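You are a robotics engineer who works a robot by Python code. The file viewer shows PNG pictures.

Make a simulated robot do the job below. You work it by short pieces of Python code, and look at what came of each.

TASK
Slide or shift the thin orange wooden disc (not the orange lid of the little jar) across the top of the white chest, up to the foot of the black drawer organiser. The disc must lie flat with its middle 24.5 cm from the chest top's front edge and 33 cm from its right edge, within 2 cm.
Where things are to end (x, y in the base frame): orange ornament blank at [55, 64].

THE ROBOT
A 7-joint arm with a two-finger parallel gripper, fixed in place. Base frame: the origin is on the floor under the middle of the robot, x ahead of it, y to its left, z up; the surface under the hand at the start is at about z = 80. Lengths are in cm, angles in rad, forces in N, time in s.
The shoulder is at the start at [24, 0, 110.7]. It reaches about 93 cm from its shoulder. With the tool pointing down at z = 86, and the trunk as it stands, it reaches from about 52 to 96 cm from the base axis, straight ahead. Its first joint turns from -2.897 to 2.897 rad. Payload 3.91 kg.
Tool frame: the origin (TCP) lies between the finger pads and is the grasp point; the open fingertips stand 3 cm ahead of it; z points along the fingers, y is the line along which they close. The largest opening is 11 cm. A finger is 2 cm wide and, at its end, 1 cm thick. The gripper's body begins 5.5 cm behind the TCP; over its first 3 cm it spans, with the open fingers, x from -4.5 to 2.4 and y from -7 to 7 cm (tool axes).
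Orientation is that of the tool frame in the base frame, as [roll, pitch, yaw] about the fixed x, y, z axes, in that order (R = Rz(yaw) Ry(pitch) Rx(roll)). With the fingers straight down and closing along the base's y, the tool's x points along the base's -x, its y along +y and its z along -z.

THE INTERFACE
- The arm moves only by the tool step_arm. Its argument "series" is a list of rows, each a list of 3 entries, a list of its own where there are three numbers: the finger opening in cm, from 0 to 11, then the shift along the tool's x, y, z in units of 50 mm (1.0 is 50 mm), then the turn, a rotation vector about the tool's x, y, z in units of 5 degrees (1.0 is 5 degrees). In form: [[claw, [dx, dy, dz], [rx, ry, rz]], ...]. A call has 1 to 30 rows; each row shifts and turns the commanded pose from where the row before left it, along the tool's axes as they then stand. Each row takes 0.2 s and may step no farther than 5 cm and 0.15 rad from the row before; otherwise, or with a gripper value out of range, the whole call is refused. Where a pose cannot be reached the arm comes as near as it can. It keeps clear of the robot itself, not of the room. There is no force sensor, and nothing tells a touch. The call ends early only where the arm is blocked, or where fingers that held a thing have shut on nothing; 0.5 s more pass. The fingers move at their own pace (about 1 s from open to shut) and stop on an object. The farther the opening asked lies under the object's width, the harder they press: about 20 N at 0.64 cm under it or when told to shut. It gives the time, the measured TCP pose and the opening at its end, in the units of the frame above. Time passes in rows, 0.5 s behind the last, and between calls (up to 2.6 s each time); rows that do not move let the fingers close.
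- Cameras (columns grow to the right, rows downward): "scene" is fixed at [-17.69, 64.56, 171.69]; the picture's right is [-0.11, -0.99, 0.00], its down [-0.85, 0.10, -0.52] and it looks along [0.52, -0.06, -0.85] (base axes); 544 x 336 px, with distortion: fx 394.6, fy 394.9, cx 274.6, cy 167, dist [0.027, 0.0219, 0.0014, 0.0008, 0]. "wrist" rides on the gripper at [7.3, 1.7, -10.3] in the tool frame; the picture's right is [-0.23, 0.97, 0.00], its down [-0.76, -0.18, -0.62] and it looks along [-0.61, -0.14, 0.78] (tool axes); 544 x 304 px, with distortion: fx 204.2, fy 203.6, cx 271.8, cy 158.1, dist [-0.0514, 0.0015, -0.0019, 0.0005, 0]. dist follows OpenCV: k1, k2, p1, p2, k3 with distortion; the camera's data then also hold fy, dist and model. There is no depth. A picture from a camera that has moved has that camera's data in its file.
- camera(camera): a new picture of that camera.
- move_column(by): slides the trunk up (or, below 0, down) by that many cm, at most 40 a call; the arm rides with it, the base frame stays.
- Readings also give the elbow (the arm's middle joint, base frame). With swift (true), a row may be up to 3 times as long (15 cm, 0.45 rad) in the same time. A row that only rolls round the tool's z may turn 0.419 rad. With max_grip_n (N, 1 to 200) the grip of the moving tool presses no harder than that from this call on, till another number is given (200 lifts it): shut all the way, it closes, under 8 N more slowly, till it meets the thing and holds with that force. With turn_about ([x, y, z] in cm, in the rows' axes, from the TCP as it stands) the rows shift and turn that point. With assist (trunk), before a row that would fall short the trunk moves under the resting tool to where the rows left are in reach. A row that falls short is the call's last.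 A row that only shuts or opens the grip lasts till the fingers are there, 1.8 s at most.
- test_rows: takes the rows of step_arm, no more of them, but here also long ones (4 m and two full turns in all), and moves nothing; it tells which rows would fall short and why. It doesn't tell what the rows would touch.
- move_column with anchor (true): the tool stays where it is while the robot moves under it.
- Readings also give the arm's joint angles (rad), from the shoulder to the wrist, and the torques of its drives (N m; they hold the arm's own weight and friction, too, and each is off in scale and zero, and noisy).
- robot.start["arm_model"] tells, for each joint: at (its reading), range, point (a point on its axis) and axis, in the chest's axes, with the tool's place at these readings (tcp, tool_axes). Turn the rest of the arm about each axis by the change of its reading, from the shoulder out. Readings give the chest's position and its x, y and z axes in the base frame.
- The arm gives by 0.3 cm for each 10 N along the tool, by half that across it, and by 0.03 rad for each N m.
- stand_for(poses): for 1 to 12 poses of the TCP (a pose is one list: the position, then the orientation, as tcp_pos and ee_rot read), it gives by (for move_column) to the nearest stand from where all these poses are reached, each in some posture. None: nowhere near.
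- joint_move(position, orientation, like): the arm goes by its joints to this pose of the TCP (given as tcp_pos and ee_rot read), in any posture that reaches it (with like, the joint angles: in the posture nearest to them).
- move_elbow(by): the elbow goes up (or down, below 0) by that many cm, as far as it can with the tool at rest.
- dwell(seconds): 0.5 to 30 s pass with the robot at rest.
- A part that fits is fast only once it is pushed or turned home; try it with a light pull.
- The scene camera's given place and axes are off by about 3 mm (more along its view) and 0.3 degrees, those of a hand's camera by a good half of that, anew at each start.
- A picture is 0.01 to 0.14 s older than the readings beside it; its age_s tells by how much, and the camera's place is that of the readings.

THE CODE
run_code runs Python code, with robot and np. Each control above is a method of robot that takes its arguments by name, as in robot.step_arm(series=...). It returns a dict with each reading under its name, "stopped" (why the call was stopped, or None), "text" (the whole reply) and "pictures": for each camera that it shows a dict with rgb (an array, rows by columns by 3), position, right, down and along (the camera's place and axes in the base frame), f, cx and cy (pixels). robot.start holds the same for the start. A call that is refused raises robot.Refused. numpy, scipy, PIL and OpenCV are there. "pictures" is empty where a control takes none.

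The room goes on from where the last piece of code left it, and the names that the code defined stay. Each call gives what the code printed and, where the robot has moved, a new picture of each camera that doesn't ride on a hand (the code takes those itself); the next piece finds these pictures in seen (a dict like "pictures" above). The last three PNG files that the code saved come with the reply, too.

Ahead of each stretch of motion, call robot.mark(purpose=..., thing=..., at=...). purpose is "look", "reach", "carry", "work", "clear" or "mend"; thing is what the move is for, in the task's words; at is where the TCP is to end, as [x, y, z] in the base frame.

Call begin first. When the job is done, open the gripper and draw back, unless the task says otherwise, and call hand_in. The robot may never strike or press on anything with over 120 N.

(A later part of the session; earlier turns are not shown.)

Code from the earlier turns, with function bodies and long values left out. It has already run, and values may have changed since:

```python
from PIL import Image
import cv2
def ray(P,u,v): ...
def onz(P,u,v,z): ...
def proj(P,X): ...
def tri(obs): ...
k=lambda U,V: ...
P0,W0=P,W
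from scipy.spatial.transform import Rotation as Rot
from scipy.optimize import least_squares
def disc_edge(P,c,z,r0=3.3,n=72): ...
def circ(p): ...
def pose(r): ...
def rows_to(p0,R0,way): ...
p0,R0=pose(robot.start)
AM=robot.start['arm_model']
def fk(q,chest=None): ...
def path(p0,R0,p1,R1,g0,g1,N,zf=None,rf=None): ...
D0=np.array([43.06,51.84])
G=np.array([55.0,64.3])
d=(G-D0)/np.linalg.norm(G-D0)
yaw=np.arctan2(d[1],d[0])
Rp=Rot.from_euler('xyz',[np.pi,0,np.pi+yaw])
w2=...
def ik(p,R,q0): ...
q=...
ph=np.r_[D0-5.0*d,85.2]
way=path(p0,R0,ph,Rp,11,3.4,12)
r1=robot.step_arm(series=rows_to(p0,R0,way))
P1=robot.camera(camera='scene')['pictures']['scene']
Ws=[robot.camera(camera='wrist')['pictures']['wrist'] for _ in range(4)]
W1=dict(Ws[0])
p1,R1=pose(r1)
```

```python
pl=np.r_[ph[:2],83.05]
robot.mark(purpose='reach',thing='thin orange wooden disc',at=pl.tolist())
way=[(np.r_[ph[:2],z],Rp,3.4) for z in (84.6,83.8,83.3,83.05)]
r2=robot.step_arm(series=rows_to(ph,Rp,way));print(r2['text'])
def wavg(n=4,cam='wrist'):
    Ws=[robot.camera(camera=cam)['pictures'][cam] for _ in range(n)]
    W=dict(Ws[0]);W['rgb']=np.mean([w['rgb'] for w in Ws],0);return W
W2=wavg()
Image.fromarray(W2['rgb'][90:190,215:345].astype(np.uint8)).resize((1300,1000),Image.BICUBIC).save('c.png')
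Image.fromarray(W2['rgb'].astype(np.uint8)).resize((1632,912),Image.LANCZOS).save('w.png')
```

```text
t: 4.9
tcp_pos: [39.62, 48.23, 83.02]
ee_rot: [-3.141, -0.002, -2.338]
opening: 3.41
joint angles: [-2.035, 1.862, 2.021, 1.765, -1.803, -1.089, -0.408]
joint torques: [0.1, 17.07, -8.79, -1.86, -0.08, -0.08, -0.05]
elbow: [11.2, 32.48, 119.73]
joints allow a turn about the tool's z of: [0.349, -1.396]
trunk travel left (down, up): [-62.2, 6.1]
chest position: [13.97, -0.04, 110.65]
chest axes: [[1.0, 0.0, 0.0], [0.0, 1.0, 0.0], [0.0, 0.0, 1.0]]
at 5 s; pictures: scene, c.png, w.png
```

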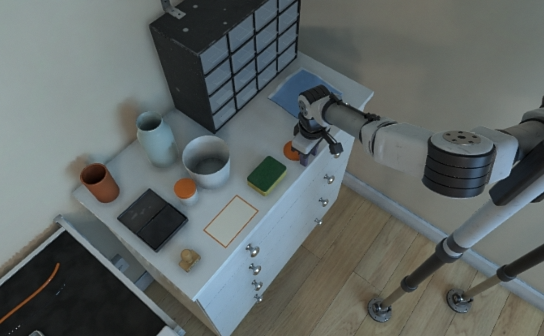

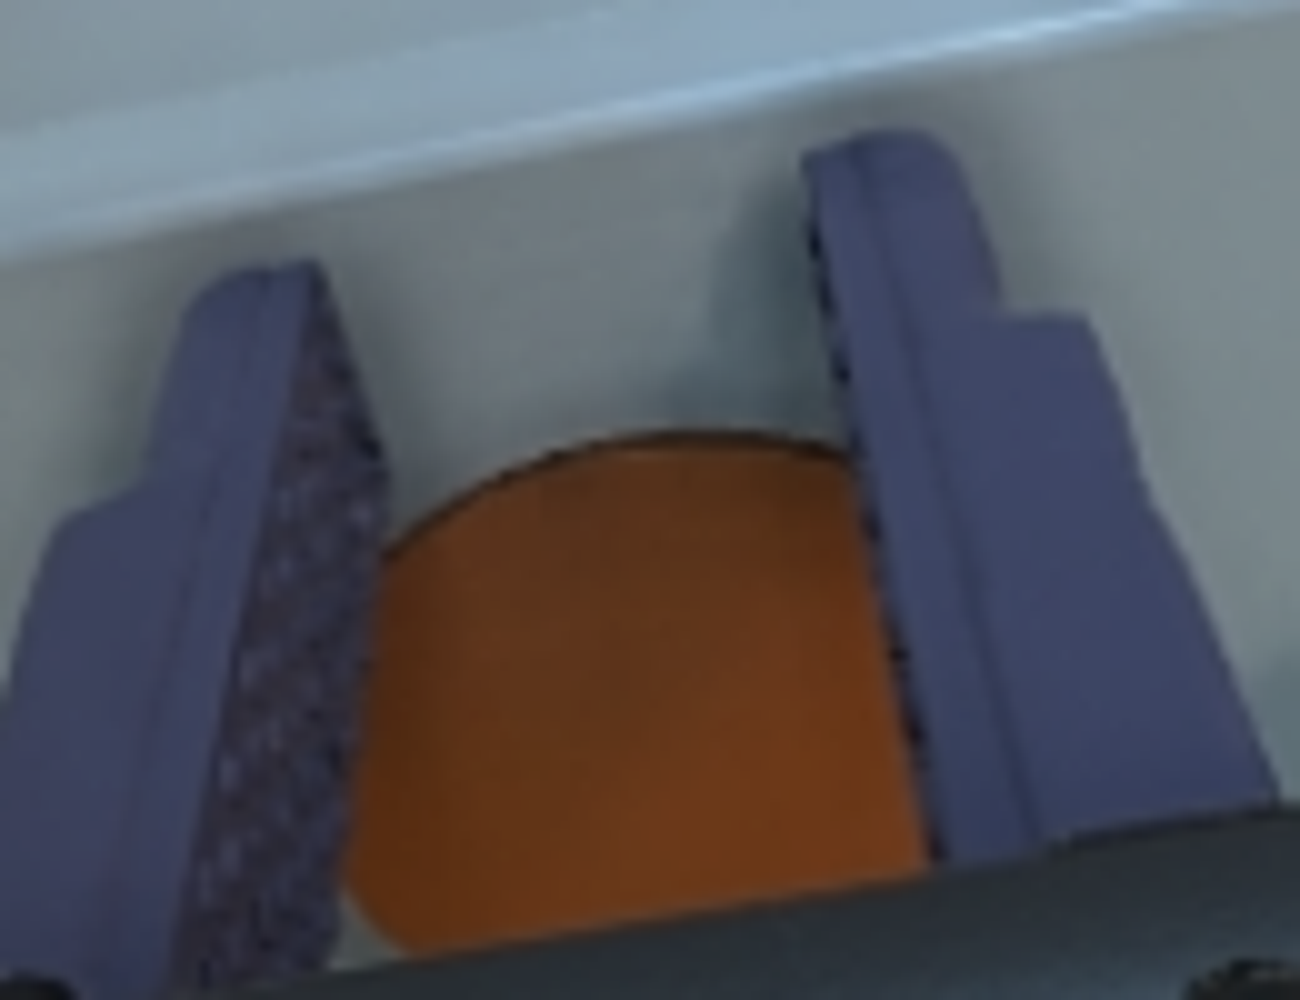

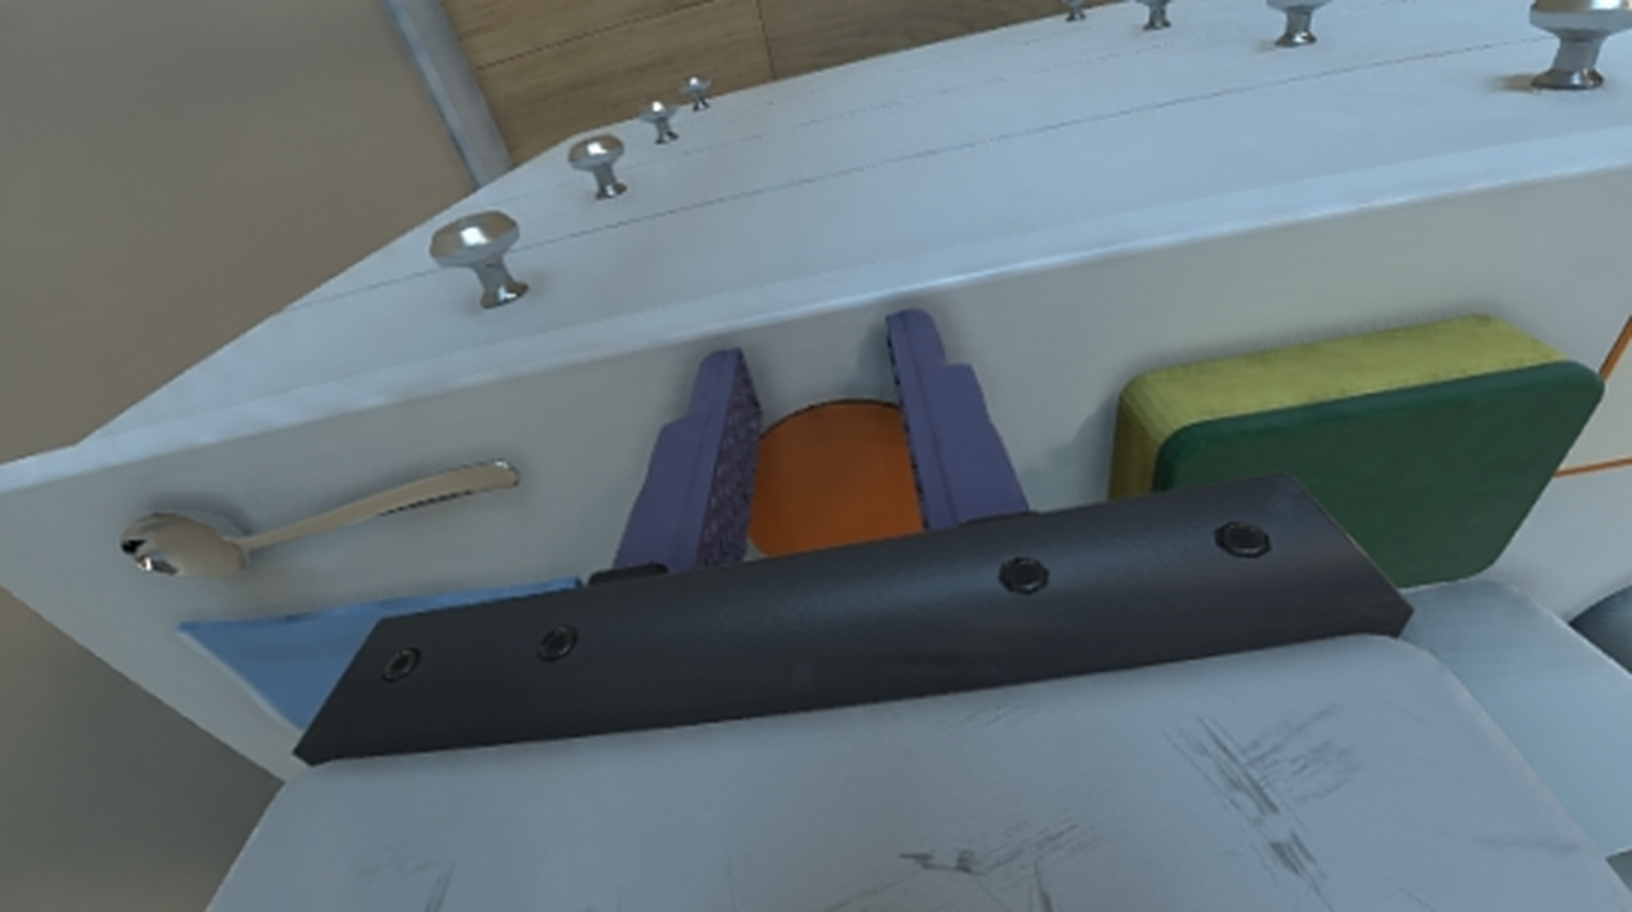

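```python
pl2=np.r_[ph[:2],82.85]
robot.mark(purpose='reach',thing='thin orange wooden disc',at=pl2.tolist())
r3=robot.step_arm(series=rows_to(pl,Rp,[(pl2,Rp,3.4)]));print(r3['text'])
W3=wavg()
def Jz(r):
    pts,ax,T=fk(r['joint angles'],r['chest position'])
    return np.array([np.cross(ax[i],pts[7]-pts[i]) for i in range(7)])/100
print(Jz(r3).round(3))
print(np.array(r3['joint torques'])-r2['joint torques'])
def flow(A,B,pts):
    a=cv2.cvtColor(A['rgb'].astype(np.uint8),cv2.COLOR_RGB2GRAY);b=cv2.cvtColor(B['rgb'].astype(np.uint8),cv2.COLOR_RGB2GRAY)
    b=np.clip(b*(a.mean()/b.mean()),0,255).astype(np.uint8)
    p=np.float32(pts).reshape(-1,1,2);q,st,_=cv2.calcOpticalFlowPyrLK(a,b,p,None,winSize=(15,15));return (q-p)[:,0]
pts=[k(510,475),k(135,545),k(185,625),k(1490,320),k(1590,375),k(1170,435)]
print(flow(W2,W3,pts))
print(np.array([proj(W3,onz(W2,*p,z))[0]-p for p,z in zip(pts,(81,81,80,80,83,83))]))
Image.fromarray(W3['rgb'][90:190,215:345].astype(np.uint8)).resize((1300,1000),Image.BICUBIC).save('c.png')
```

```text
t: 5.2
tcp_pos: [39.62, 48.2, 83.0]
ee_rot: [3.141, 0.0, -2.338]
opening: 3.39
joint angles: [-2.035, 1.862, 2.023, 1.766, -1.799, -1.087, -0.412]
joint torques: [0.73, 15.05, -7.22, -1.89, 0.07, 0.18, 0.03]
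elbow: [11.19, 32.44, 119.4]
joints allow a turn about the tool's z of: [0.349, -1.396]
trunk travel left (down, up): [-62.2, 6.1]
chest position: [13.95, -0.06, 110.66]
chest axes: [[1.0, 0.0, 0.0002], [0.0, 1.0, 0.0002], [-0.0002, -0.0002, 1.0]]
[[ 0.482 -0.156  0.   ]
 [-0.124  0.248  0.361]
 [-0.376 -0.074 -0.34 ]
 [ 0.121 -0.43  -0.089]
 [-0.07   0.168  0.   ]
 [ 0.189  0.079 -0.   ]
 [ 0.     0.    -0.   ]]
[ 0.63 -2.02  1.57 -0.03  0.15  0.26  0.08]
[[ 0.5025177   0.45536804]
 [-0.26707458  0.38739014]
 [-0.13847351  0.42033386]
 [-0.00827026  0.08174896]
 [ 0.13861084  0.11392975]
 [ 0.60461426  0.18457031]]
[[-1.16297019  2.09527524]
 [-0.90539924  1.85994042]
 [-0.75412238  1.50106413]
 [-1.60662269  2.01508587]
 [-1.86644794  2.38591989]
 [-1.73235617  2.46797202]]
at 5 s; pictures: scene, c.png
```

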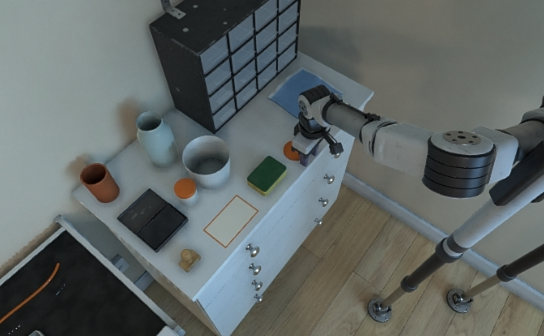

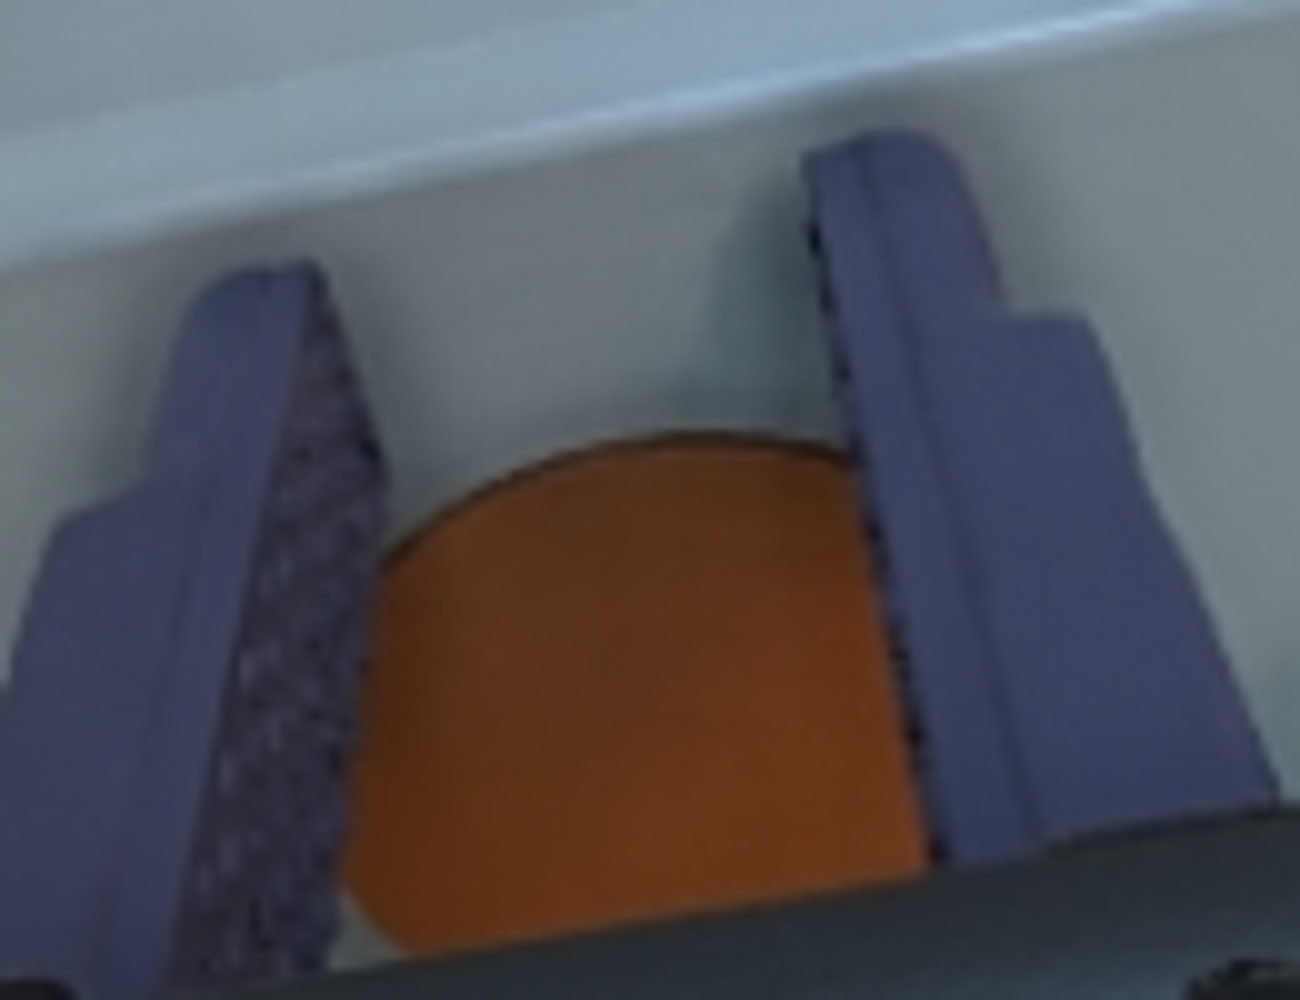

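```python
P3=wavg(4,'scene');p3,R3=pose(r3)
S=10;x0,y0=275,70
im=cv2.resize(np.clip(P3['rgb'][y0:y0+105,x0:x0+90]*1.5,0,255).astype(np.uint8),None,fx=S,fy=S,interpolation=cv2.INTER_CUBIC)
im0=im.copy()
def ln(a,b,c):
    u=(proj(P3,np.array([p3+R3.apply(a),p3+R3.apply(b)]))+.5-[x0,y0])*S
    cv2.line(im,tuple(map(int,u[0])),tuple(map(int,u[1])),c,1)
ln([0,0,3],[0,0,-20.5],(255,255,0))
for z in (-5.5,-8.5,-12,-20.5):
    ln([-4.5,-3,z],[-4.5,3,z],(0,255,0));ln([-7,-3,z],[-7,3,z],(255,0,0));ln([0,0,z],[-7,0,z],(0,255,255))
Image.fromarray(np.hstack([im0,im])).save('c.png')
Image.fromarray(np.clip(P3['rgb'][20:140,180:310]*1.6,0,255).astype(np.uint8)).resize((1040,960),Image.BICUBIC).save('o.png')
pe=np.r_[G-3.77*d,83.03]
way=path(pl2,Rp,pe,Rp,3.4,3.4,20,zf=lambda s:1)
print(pe,robot.test_rows(series=rows_to(pl2,Rp,way))['text'])
```

```text
[52.39161168 61.57801353 83.03      ] every row is in reach
at 5 s; pictures: scene, c.png, o.png
```

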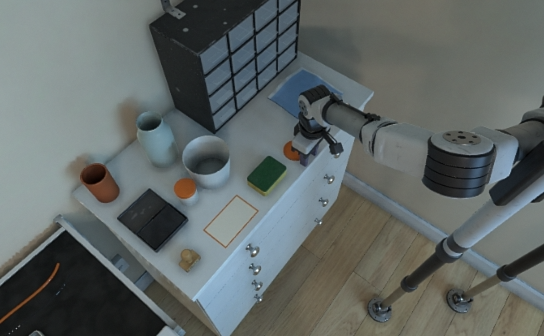

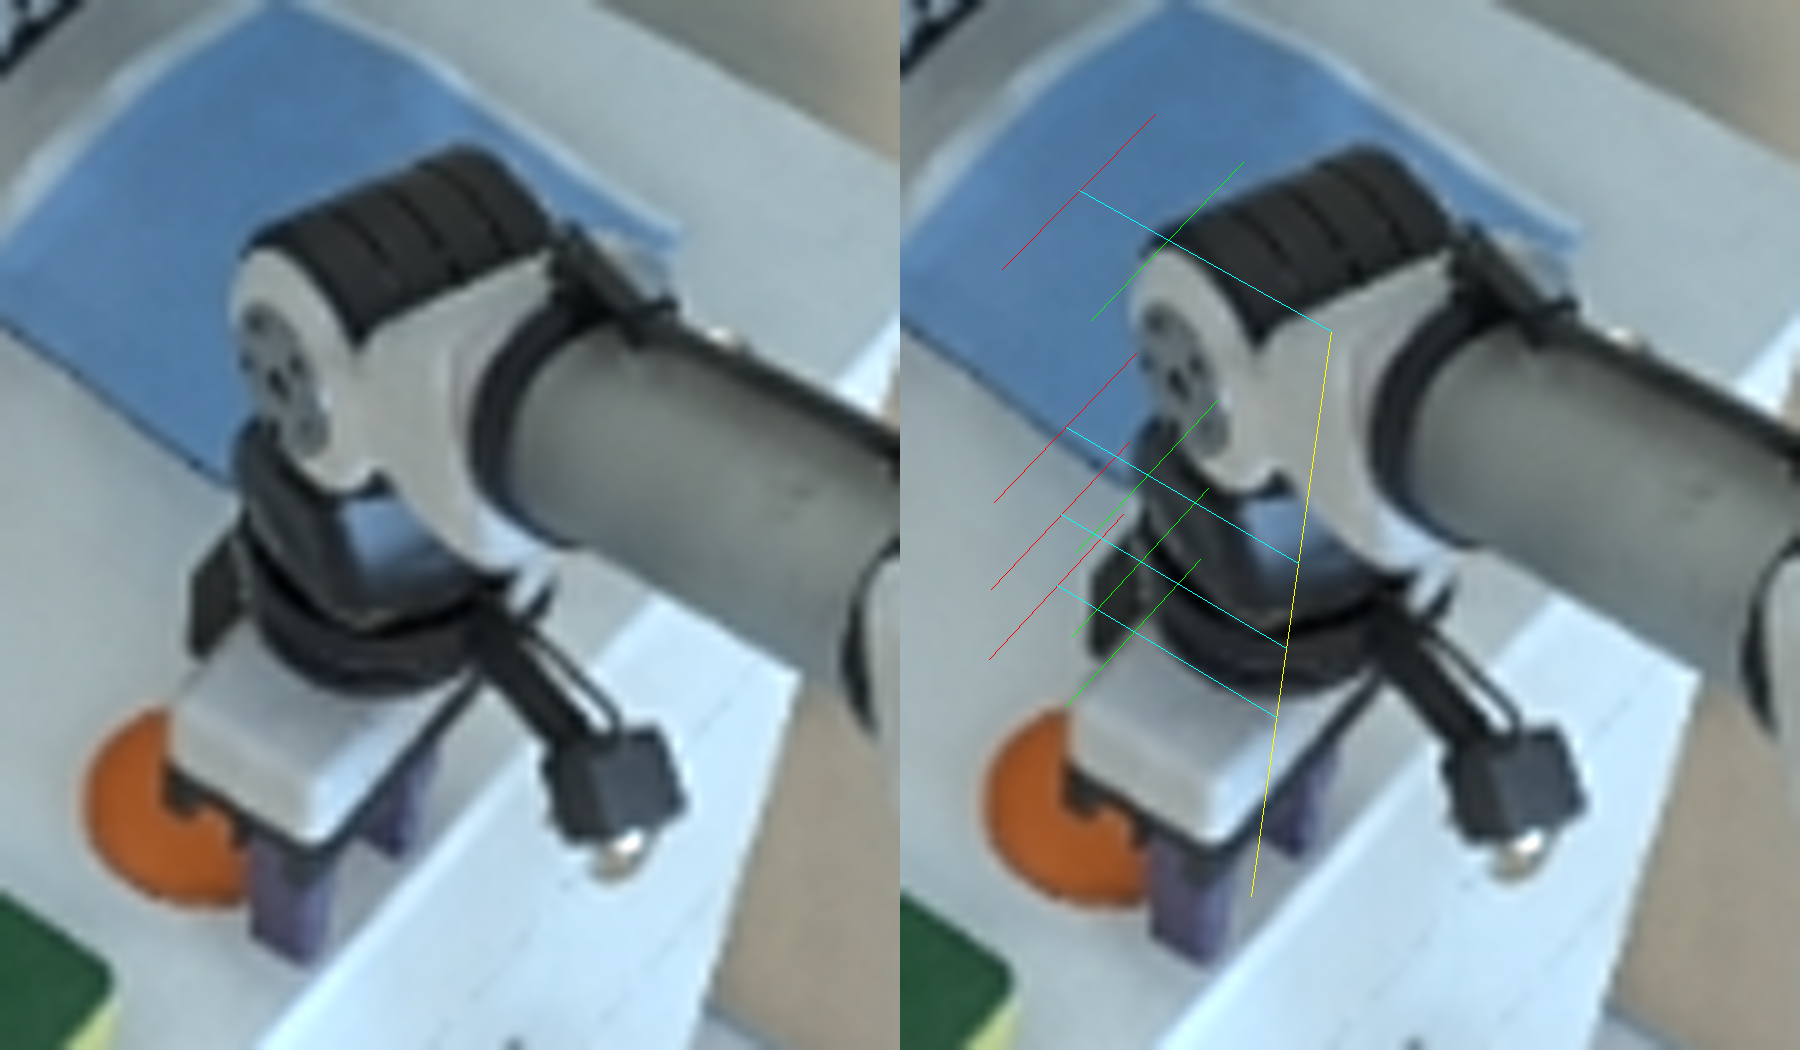

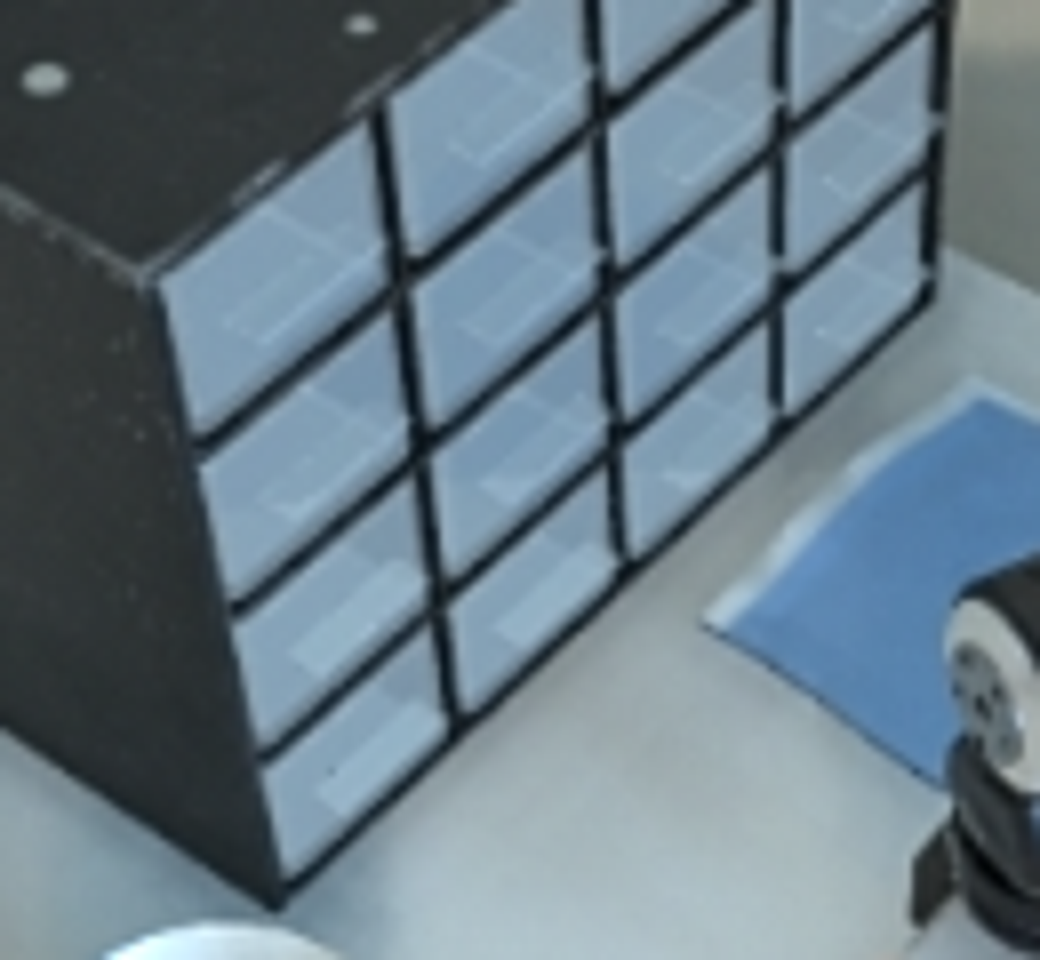

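```python
pm=np.r_[G-(3.77+3.0)*d,83.03]
robot.mark(purpose='work',thing='thin orange wooden disc',at=pm.tolist())
way=path(pl2,Rp,pm,Rp,3.4,3.4,20,zf=lambda s:1)
r4=robot.step_arm(series=rows_to(pl2,Rp,way));print(r4['text'],pm)
W4=wavg();P4=wavg(4,'scene')
Image.fromarray(W4['rgb'].astype(np.uint8)).resize((1632,912),Image.LANCZOS).save('w.png')
Image.fromarray(np.clip(P4['rgb'][20:180,180:360]*1.4,0,255).astype(np.uint8)).resize((1080,960),Image.BICUBIC).save('o.png')
```

```text
t: 9.7
tcp_pos: [50.34, 59.39, 83.17]
ee_rot: [-3.141, -0.004, -2.338]
opening: 3.39
joint angles: [-1.642, 1.686, 1.995, 1.077, -1.888, -1.264, -0.164]
joint torques: [-0.19, 20.89, -8.24, -2.43, -0.1, -0.11, 0.01]
elbow: [24.84, 35.74, 113.49]
joints allow a turn about the tool's z of: [3.142, -2.967]
trunk travel left (down, up): [-62.2, 6.1]
chest position: [13.91, 0.1, 110.76]
chest axes: [[1.0, 0.0, 0.0], [0.0, 1.0, 0.0], [0.0, 0.0, 1.0]] [50.3159711  59.41197655 83.03      ]
at 10 s; pictures: scene, w.png, o.png
```

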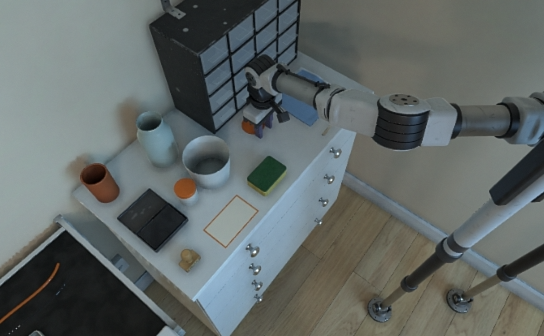

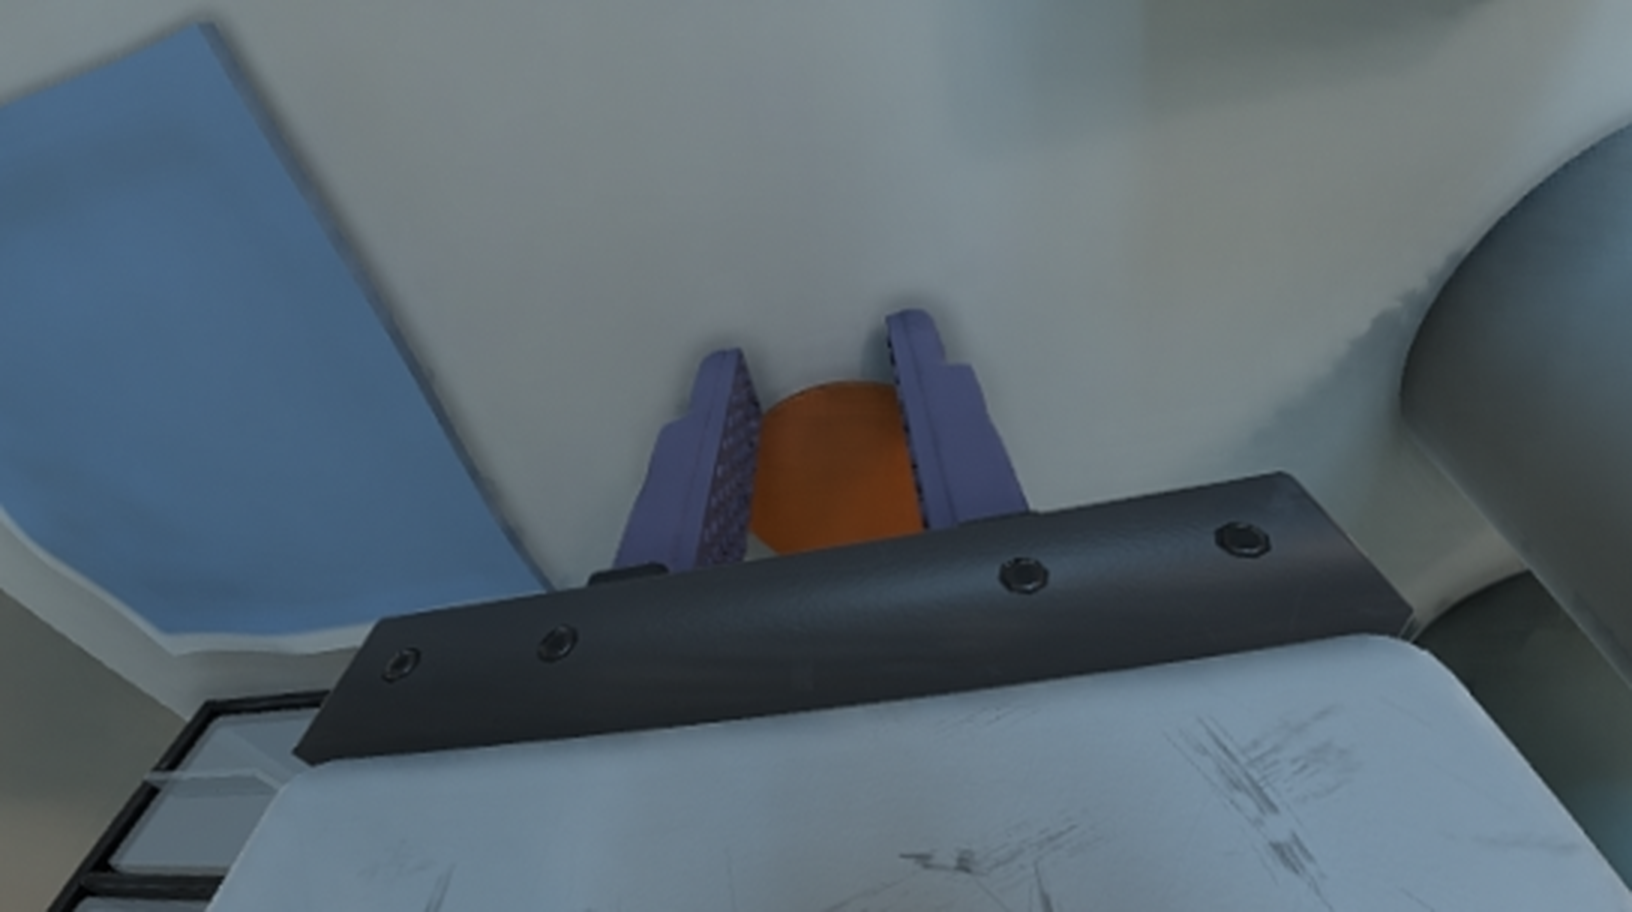

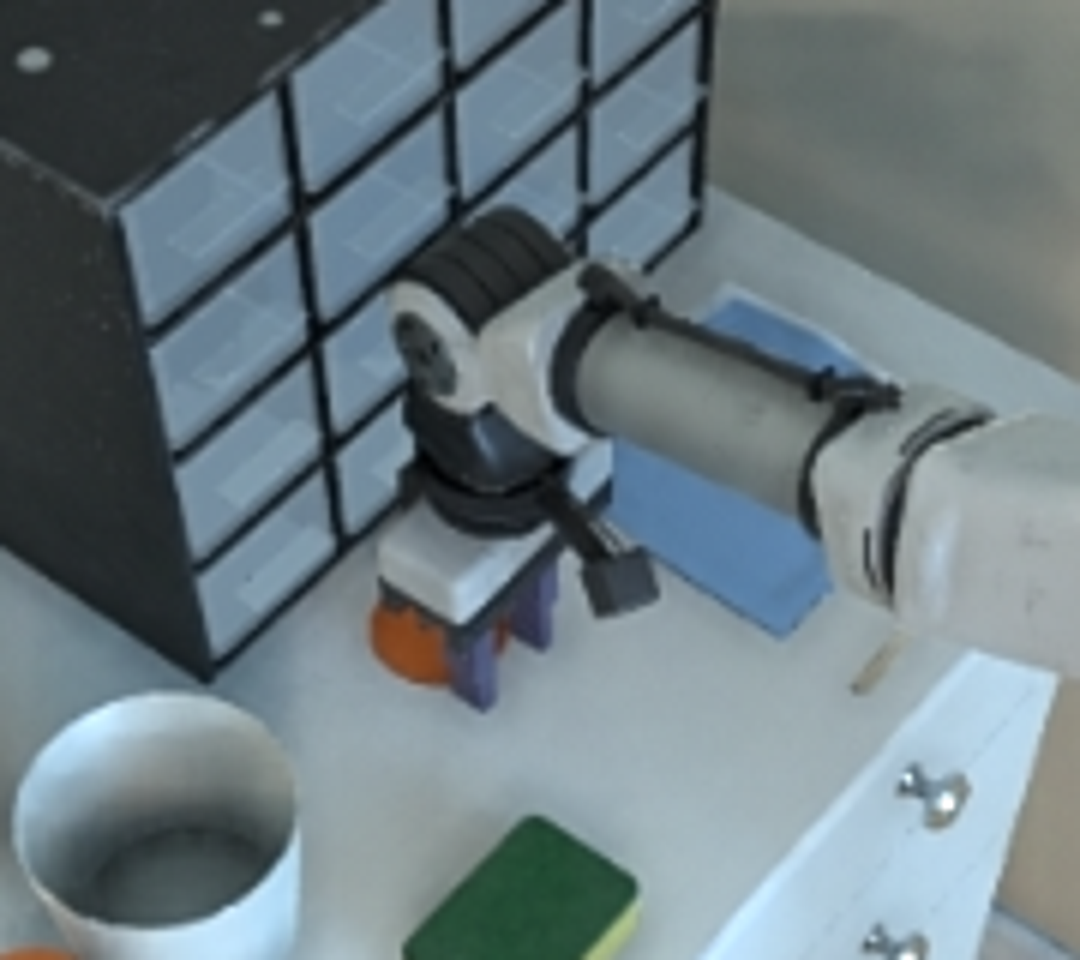

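```python
Image.fromarray(np.clip(W4['rgb'][220:304,10:130]*1.9,0,255).astype(np.uint8)).resize((1200,840),Image.BICUBIC).save('c.png')
Image.fromarray(np.clip(W0['rgb'][10:250,400:544]*1.8,0,255).astype(np.uint8)).resize((720,1200),Image.BICUBIC).save('w.png')
Image.fromarray(np.clip((P3['rgb'][70:140,200:270]-50)*3,0,255).astype(np.uint8)).resize((1050,1050),Image.BICUBIC).save('o.png')
C=onz(W0,*k(636,356),80)[:2]
fe=[onz(W0,*k(812,0),80),onz(W2,*k(1632,165),80),onz(W2,*k(820,312),80),onz(W2,*k(0,490),80)]
ea=fe[1][:2]-C;ea/=np.linalg.norm(ea);eb=np.array([ea[1],-ea[0]])
ab=lambda X:np.array([(X[:2]-C)@ea,(X[:2]-C)@eb])
print(C,ea,eb,[ab(x) for x in fe])
print('goal',C+33*ea+24.5*eb,'G',ab(G),'given',ab(np.array([55,64.])))
print('org',ab(onz(W4,*k(205,702),80)),ab(onz(W4,*k(325,690),80)),ab(onz(W0,*k(1260,395),80)),ab(onz(W0,*k(1630,62),80)))
print('tcp',ab(np.array(r4['tcp_pos'])))
Cs=onz(P1,*k(1122,276),80)[:2];eas=onz(P0,*k(582,901),80)[:2]-Cs;print(np.linalg.norm(eas));eas/=np.linalg.norm(eas);ebs=np.array([eas[1],-eas[0]])
abs_=lambda X:np.array([(X[:2]-Cs)@eas,(X[:2]-Cs)@ebs])
print(Cs,eas,'goal scene',Cs+33*eas+24.5*ebs,'org',abs_(onz(P0,*k(645,400),80)),abs_(onz(P0,*k(890,175),80)),'D0',abs_(D0))
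e=disc_edge(W4,np.array(r4['tcp_pos'][:2])+3.8*d,80.1);print(e.round(2))
```

```text
[61.44846914 24.35961008] [-0.70756447  0.70664879] [0.70664879 0.70756447] [array([16.15208599, -0.06990683]), array([ 5.07077017e+01, -1.86434674e-15]), array([ 3.25076639e+01, -1.09527959e-02]), array([ 5.26251731, -0.09412079])]
goal [55.41173694 65.01434984] G [32.78653598 23.70359802] given [32.57454135 23.49132868]
org [ 2.83484247 27.04282621] [ 9.51394017 27.00497385] [14.77720881 27.64669434] [32.73909661 27.35336098]
tcp [32.61414086 16.93647308]
79.05119363867013
[61.7405432  24.69941658] [-0.71180309  0.70237907] goal scene [55.45932854 65.31710168] org [41.80188806 27.90556059] [ 2.84276232 27.45403129] D0 [32.35984618  6.19792851]
[[5.5890e+01 6.2130e+01 8.0100e+01 2.6664e+02 1.8347e+02 0.0000e+00]
 [5.5670e+01 6.2370e+01 8.0100e+01 2.7015e+02 1.8300e+02 9.0000e-02]
 [5.0050e+01 6.1350e+01 8.0100e+01 2.9908e+02 1.3374e+02 3.4000e+00]
 [4.9760e+01 6.0970e+01 8.0100e+01 2.9733e+02 1.2853e+02 3.4900e+00]
 [4.9870e+01 6.0690e+01 8.0100e+01 2.9343e+02 1.2784e+02 3.5800e+00]
 [4.9980e+01 6.0410e+01 8.0100e+01 2.8948e+02 1.2712e+02 3.6700e+00]
 [5.0140e+01 6.0150e+01 8.0100e+01 2.8540e+02 1.2699e+02 3.7500e+00]
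 [5.0300e+01 5.9890e+01 8.0100e+01 2.8127e+02 1.2698e+02 3.8400e+00]
 [5.0500e+01 5.9660e+01 8.0100e+01 2.7716e+02 1.2740e+02 3.9300e+00]
 [5.0720e+01 5.9450e+01 8.0100e+01 2.7313e+02 1.2827e+02 4.0100e+00]
 [5.0940e+01 5.9240e+01 8.0100e+01 2.6909e+02 1.2912e+02 4.1000e+00]
 [5.1210e+01 5.9080e+01 8.0100e+01 2.6542e+02 1.3071e+02 4.1900e+00]
 [5.1480e+01 5.8940e+01 8.0100e+01 2.6187e+02 1.3242e+02 4.2800e+00]
 [5.1770e+01 5.8840e+01 8.0100e+01 2.5874e+02 1.3456e+02 4.3600e+00]
 [5.2070e+01 5.8760e+01 8.0100e+01 2.5590e+02 1.3687e+02 4.4500e+00]
 [5.2370e+01 5.8760e+01 8.0100e+01 2.5388e+02 1.3971e+02 4.5400e+00]
 [5.2680e+01 5.8880e+01 8.0100e+01 2.5318e+02 1.4317e+02 4.6300e+00]
 [5.2970e+01 5.8980e+01 8.0100e+01 2.5251e+02 1.4625e+02 4.7100e+00]
 [5.3240e+01 5.9090e+01 8.0100e+01 2.5201e+02 1.4913e+02 4.8000e+00]
 [5.3490e+01 5.9180e+01 8.0100e+01 2.5148e+02 1.5179e+02 4.8900e+00]
 [5.3730e+01 5.9300e+01 8.0100e+01 2.5136e+02 1.5440e+02 4.9700e+00]
 [5.3970e+01 5.9400e+01 8.0100e+01 2.5089e+02 1.5681e+02 5.0600e+00]
 [5.4200e+01 5.9490e+01 8.0100e+01 2.5045e+02 1.5917e+02 5.1500e+00]
 [5.4420e+01 5.9610e+01 8.0100e+01 2.5046e+02 1.6153e+02 5.2400e+00]
 [5.4650e+01 5.9740e+01 8.0100e+01 2.5044e+02 1.6385e+02 5.3200e+00]
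 [5.4900e+01 5.9830e+01 8.0100e+01 2.4992e+02 1.6622e+02 5.4100e+00]
 [5.5140e+01 5.9960e+01 8.0100e+01 2.4993e+02 1.6860e+02 5.5000e+00]
 [5.5400e+01 6.0090e+01 8.0100e+01 2.4975e+02 1.7111e+02 5.5900e+00]
 [5.5700e+01 6.0220e+01 8.0100e+01 2.4944e+02 1.7379e+02 5.6700e+00]
 [5.5970e+01 6.0400e+01 8.0100e+01 2.4971e+02 1.7646e+02 5.7600e+00]
 [5.6110e+01 6.0670e+01 8.0100e+01 2.5159e+02 1.7858e+02 5.8500e+00]
 [5.6190e+01 6.0960e+01 8.0100e+01 2.5390e+02 1.8042e+02 5.9300e+00]
 [5.6260e+01 6.1250e+01 8.0100e+01 2.5633e+02 1.8209e+02 6.0200e+00]
 [5.6330e+01 6.1540e+01 8.0100e+01 2.5868e+02 1.8375e+02 6.1100e+00]
 [5.6180e+01 6.1850e+01 8.0100e+01 2.6242e+02 1.8410e+02 6.2000e+00]]
at 10 s; pictures: c.png, w.png, o.png
```

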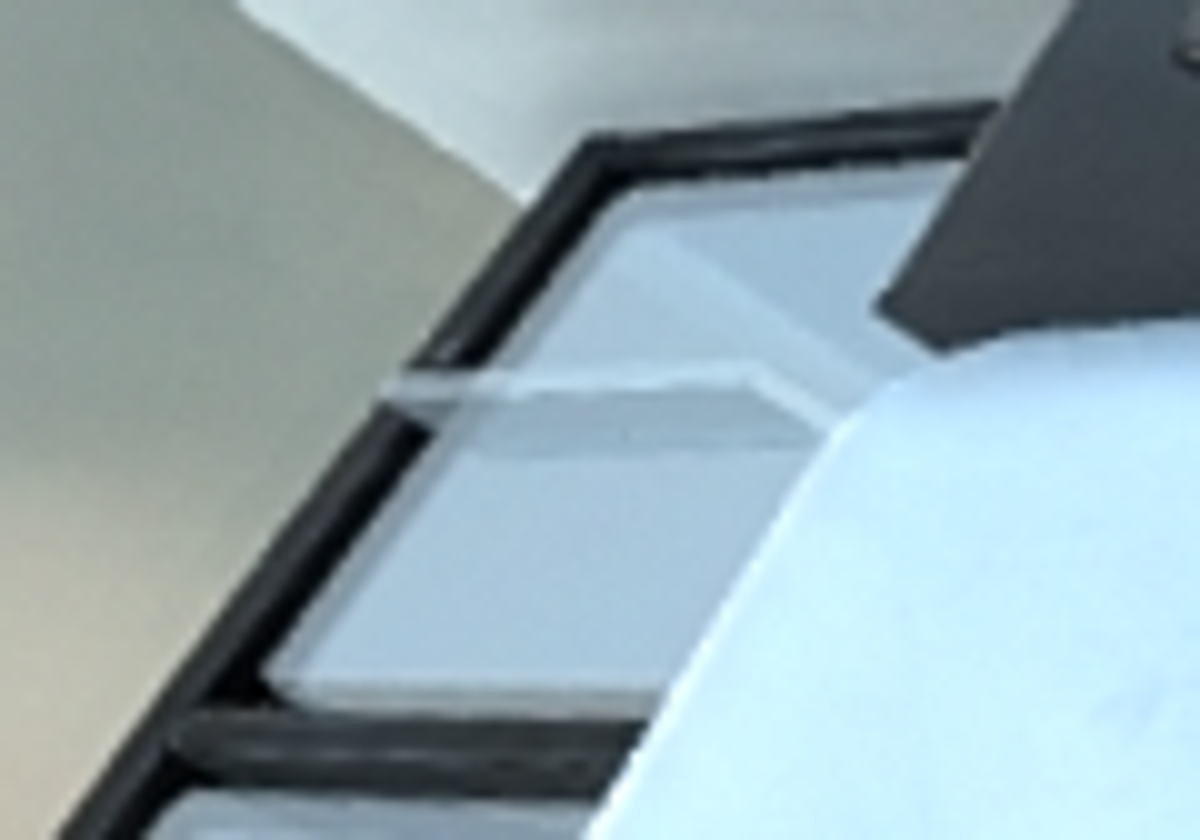

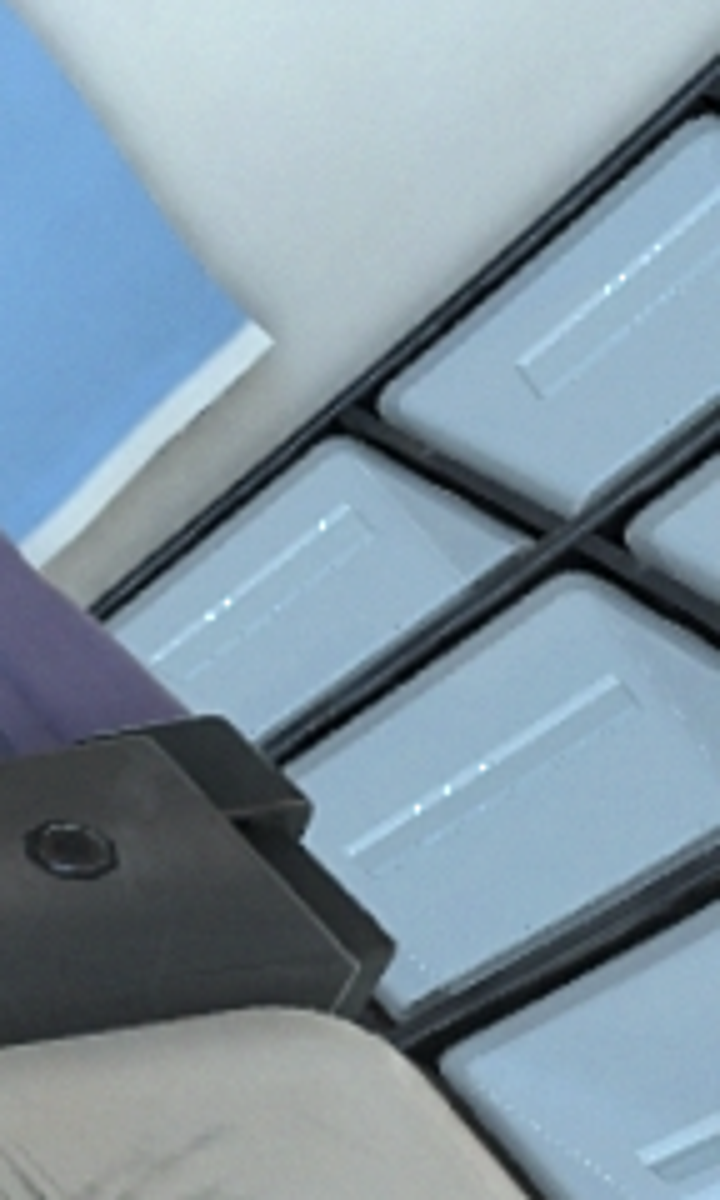

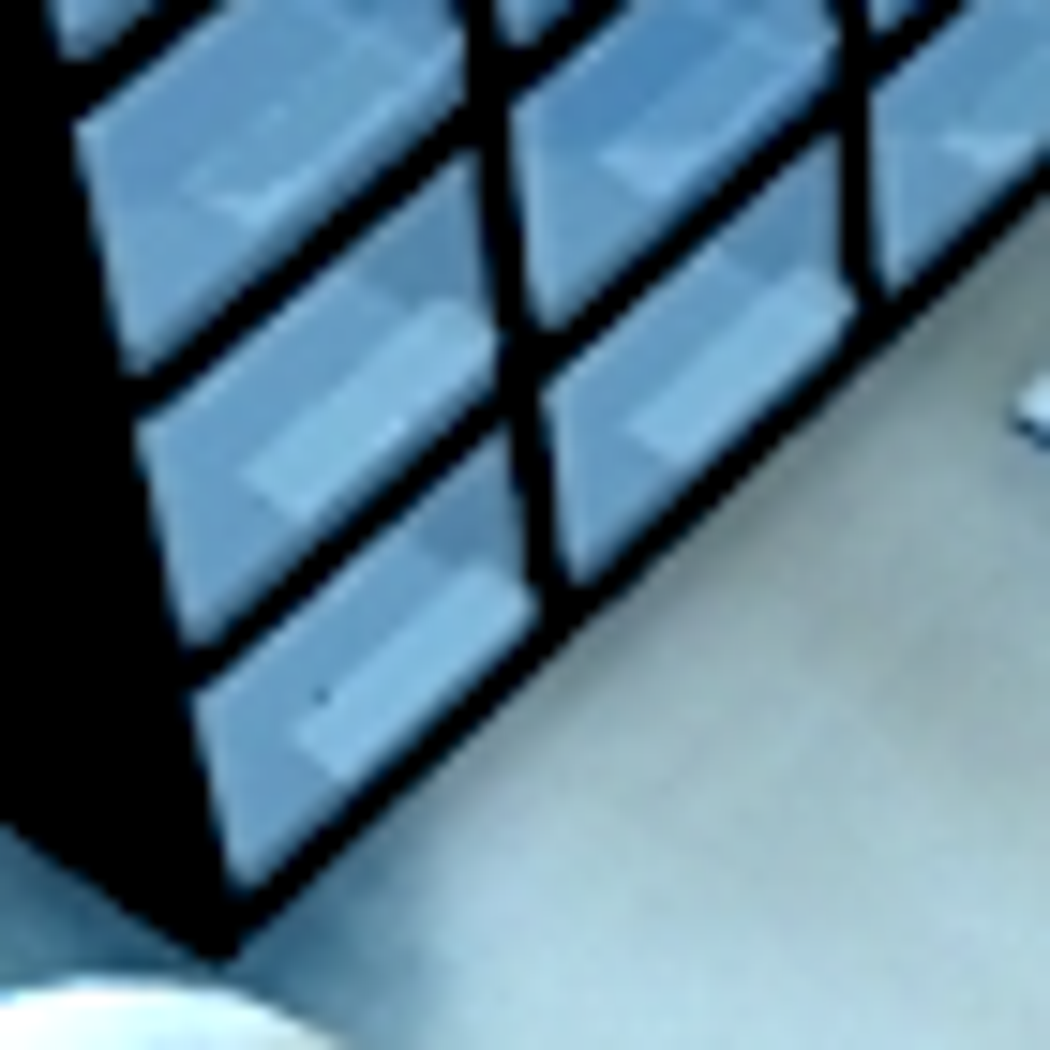

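```python
pe=np.r_[G-3.80*d,82.95]
robot.mark(purpose='work',thing='thin orange wooden disc',at=pe.tolist())
way=path(pm,Rp,pe,Rp,3.4,3.4,8,zf=lambda s:1)
r5=robot.step_arm(series=rows_to(pm,Rp,way));print(r5['text'],pe)
W5=wavg();P5=wavg(4,'scene')
Image.fromarray(W5['rgb'].astype(np.uint8)).resize((1632,912),Image.LANCZOS).save('w.png')
Image.fromarray(np.clip(P5['rgb'][20:180,180:360]*1.4,0,255).astype(np.uint8)).resize((1080,960),Image.BICUBIC).save('o.png')
e=disc_edge(W5,G,80.05);m=(e[:,3]>257)&(e[:,3]<295)&(e[:,4]<150)
c=least_squares(lambda q:np.hypot(e[m,0]-q[0],e[m,1]-q[1])-3.25,G).x;print(m.sum(),c,ab(c))
```

```text
t: 11.7
tcp_pos: [52.45, 61.53, 82.96]
ee_rot: [3.141, -0.004, -2.338]
opening: 3.39
joint angles: [-1.539, 1.637, 1.977, 0.874, -1.89, -1.312, -0.084]
joint torques: [0.22, 21.64, -6.97, -1.58, -0.21, 0.59, 0.03]
elbow: [28.52, 35.94, 111.49]
joints allow a turn about the tool's z of: [2.967, -2.967]
trunk travel left (down, up): [-62.2, 6.1]
chest position: [13.9, 0.08, 110.76]
chest axes: [[1.0, 0.0, 0.0002], [0.0, 1.0, 0.0002], [-0.0002, -0.0002, 1.0]] [52.37085527 61.55635316 82.95      ]
3 [54.70817223 64.12245963] [32.86756426 23.37175701]
at 12 s; pictures: scene, w.png, o.png
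```

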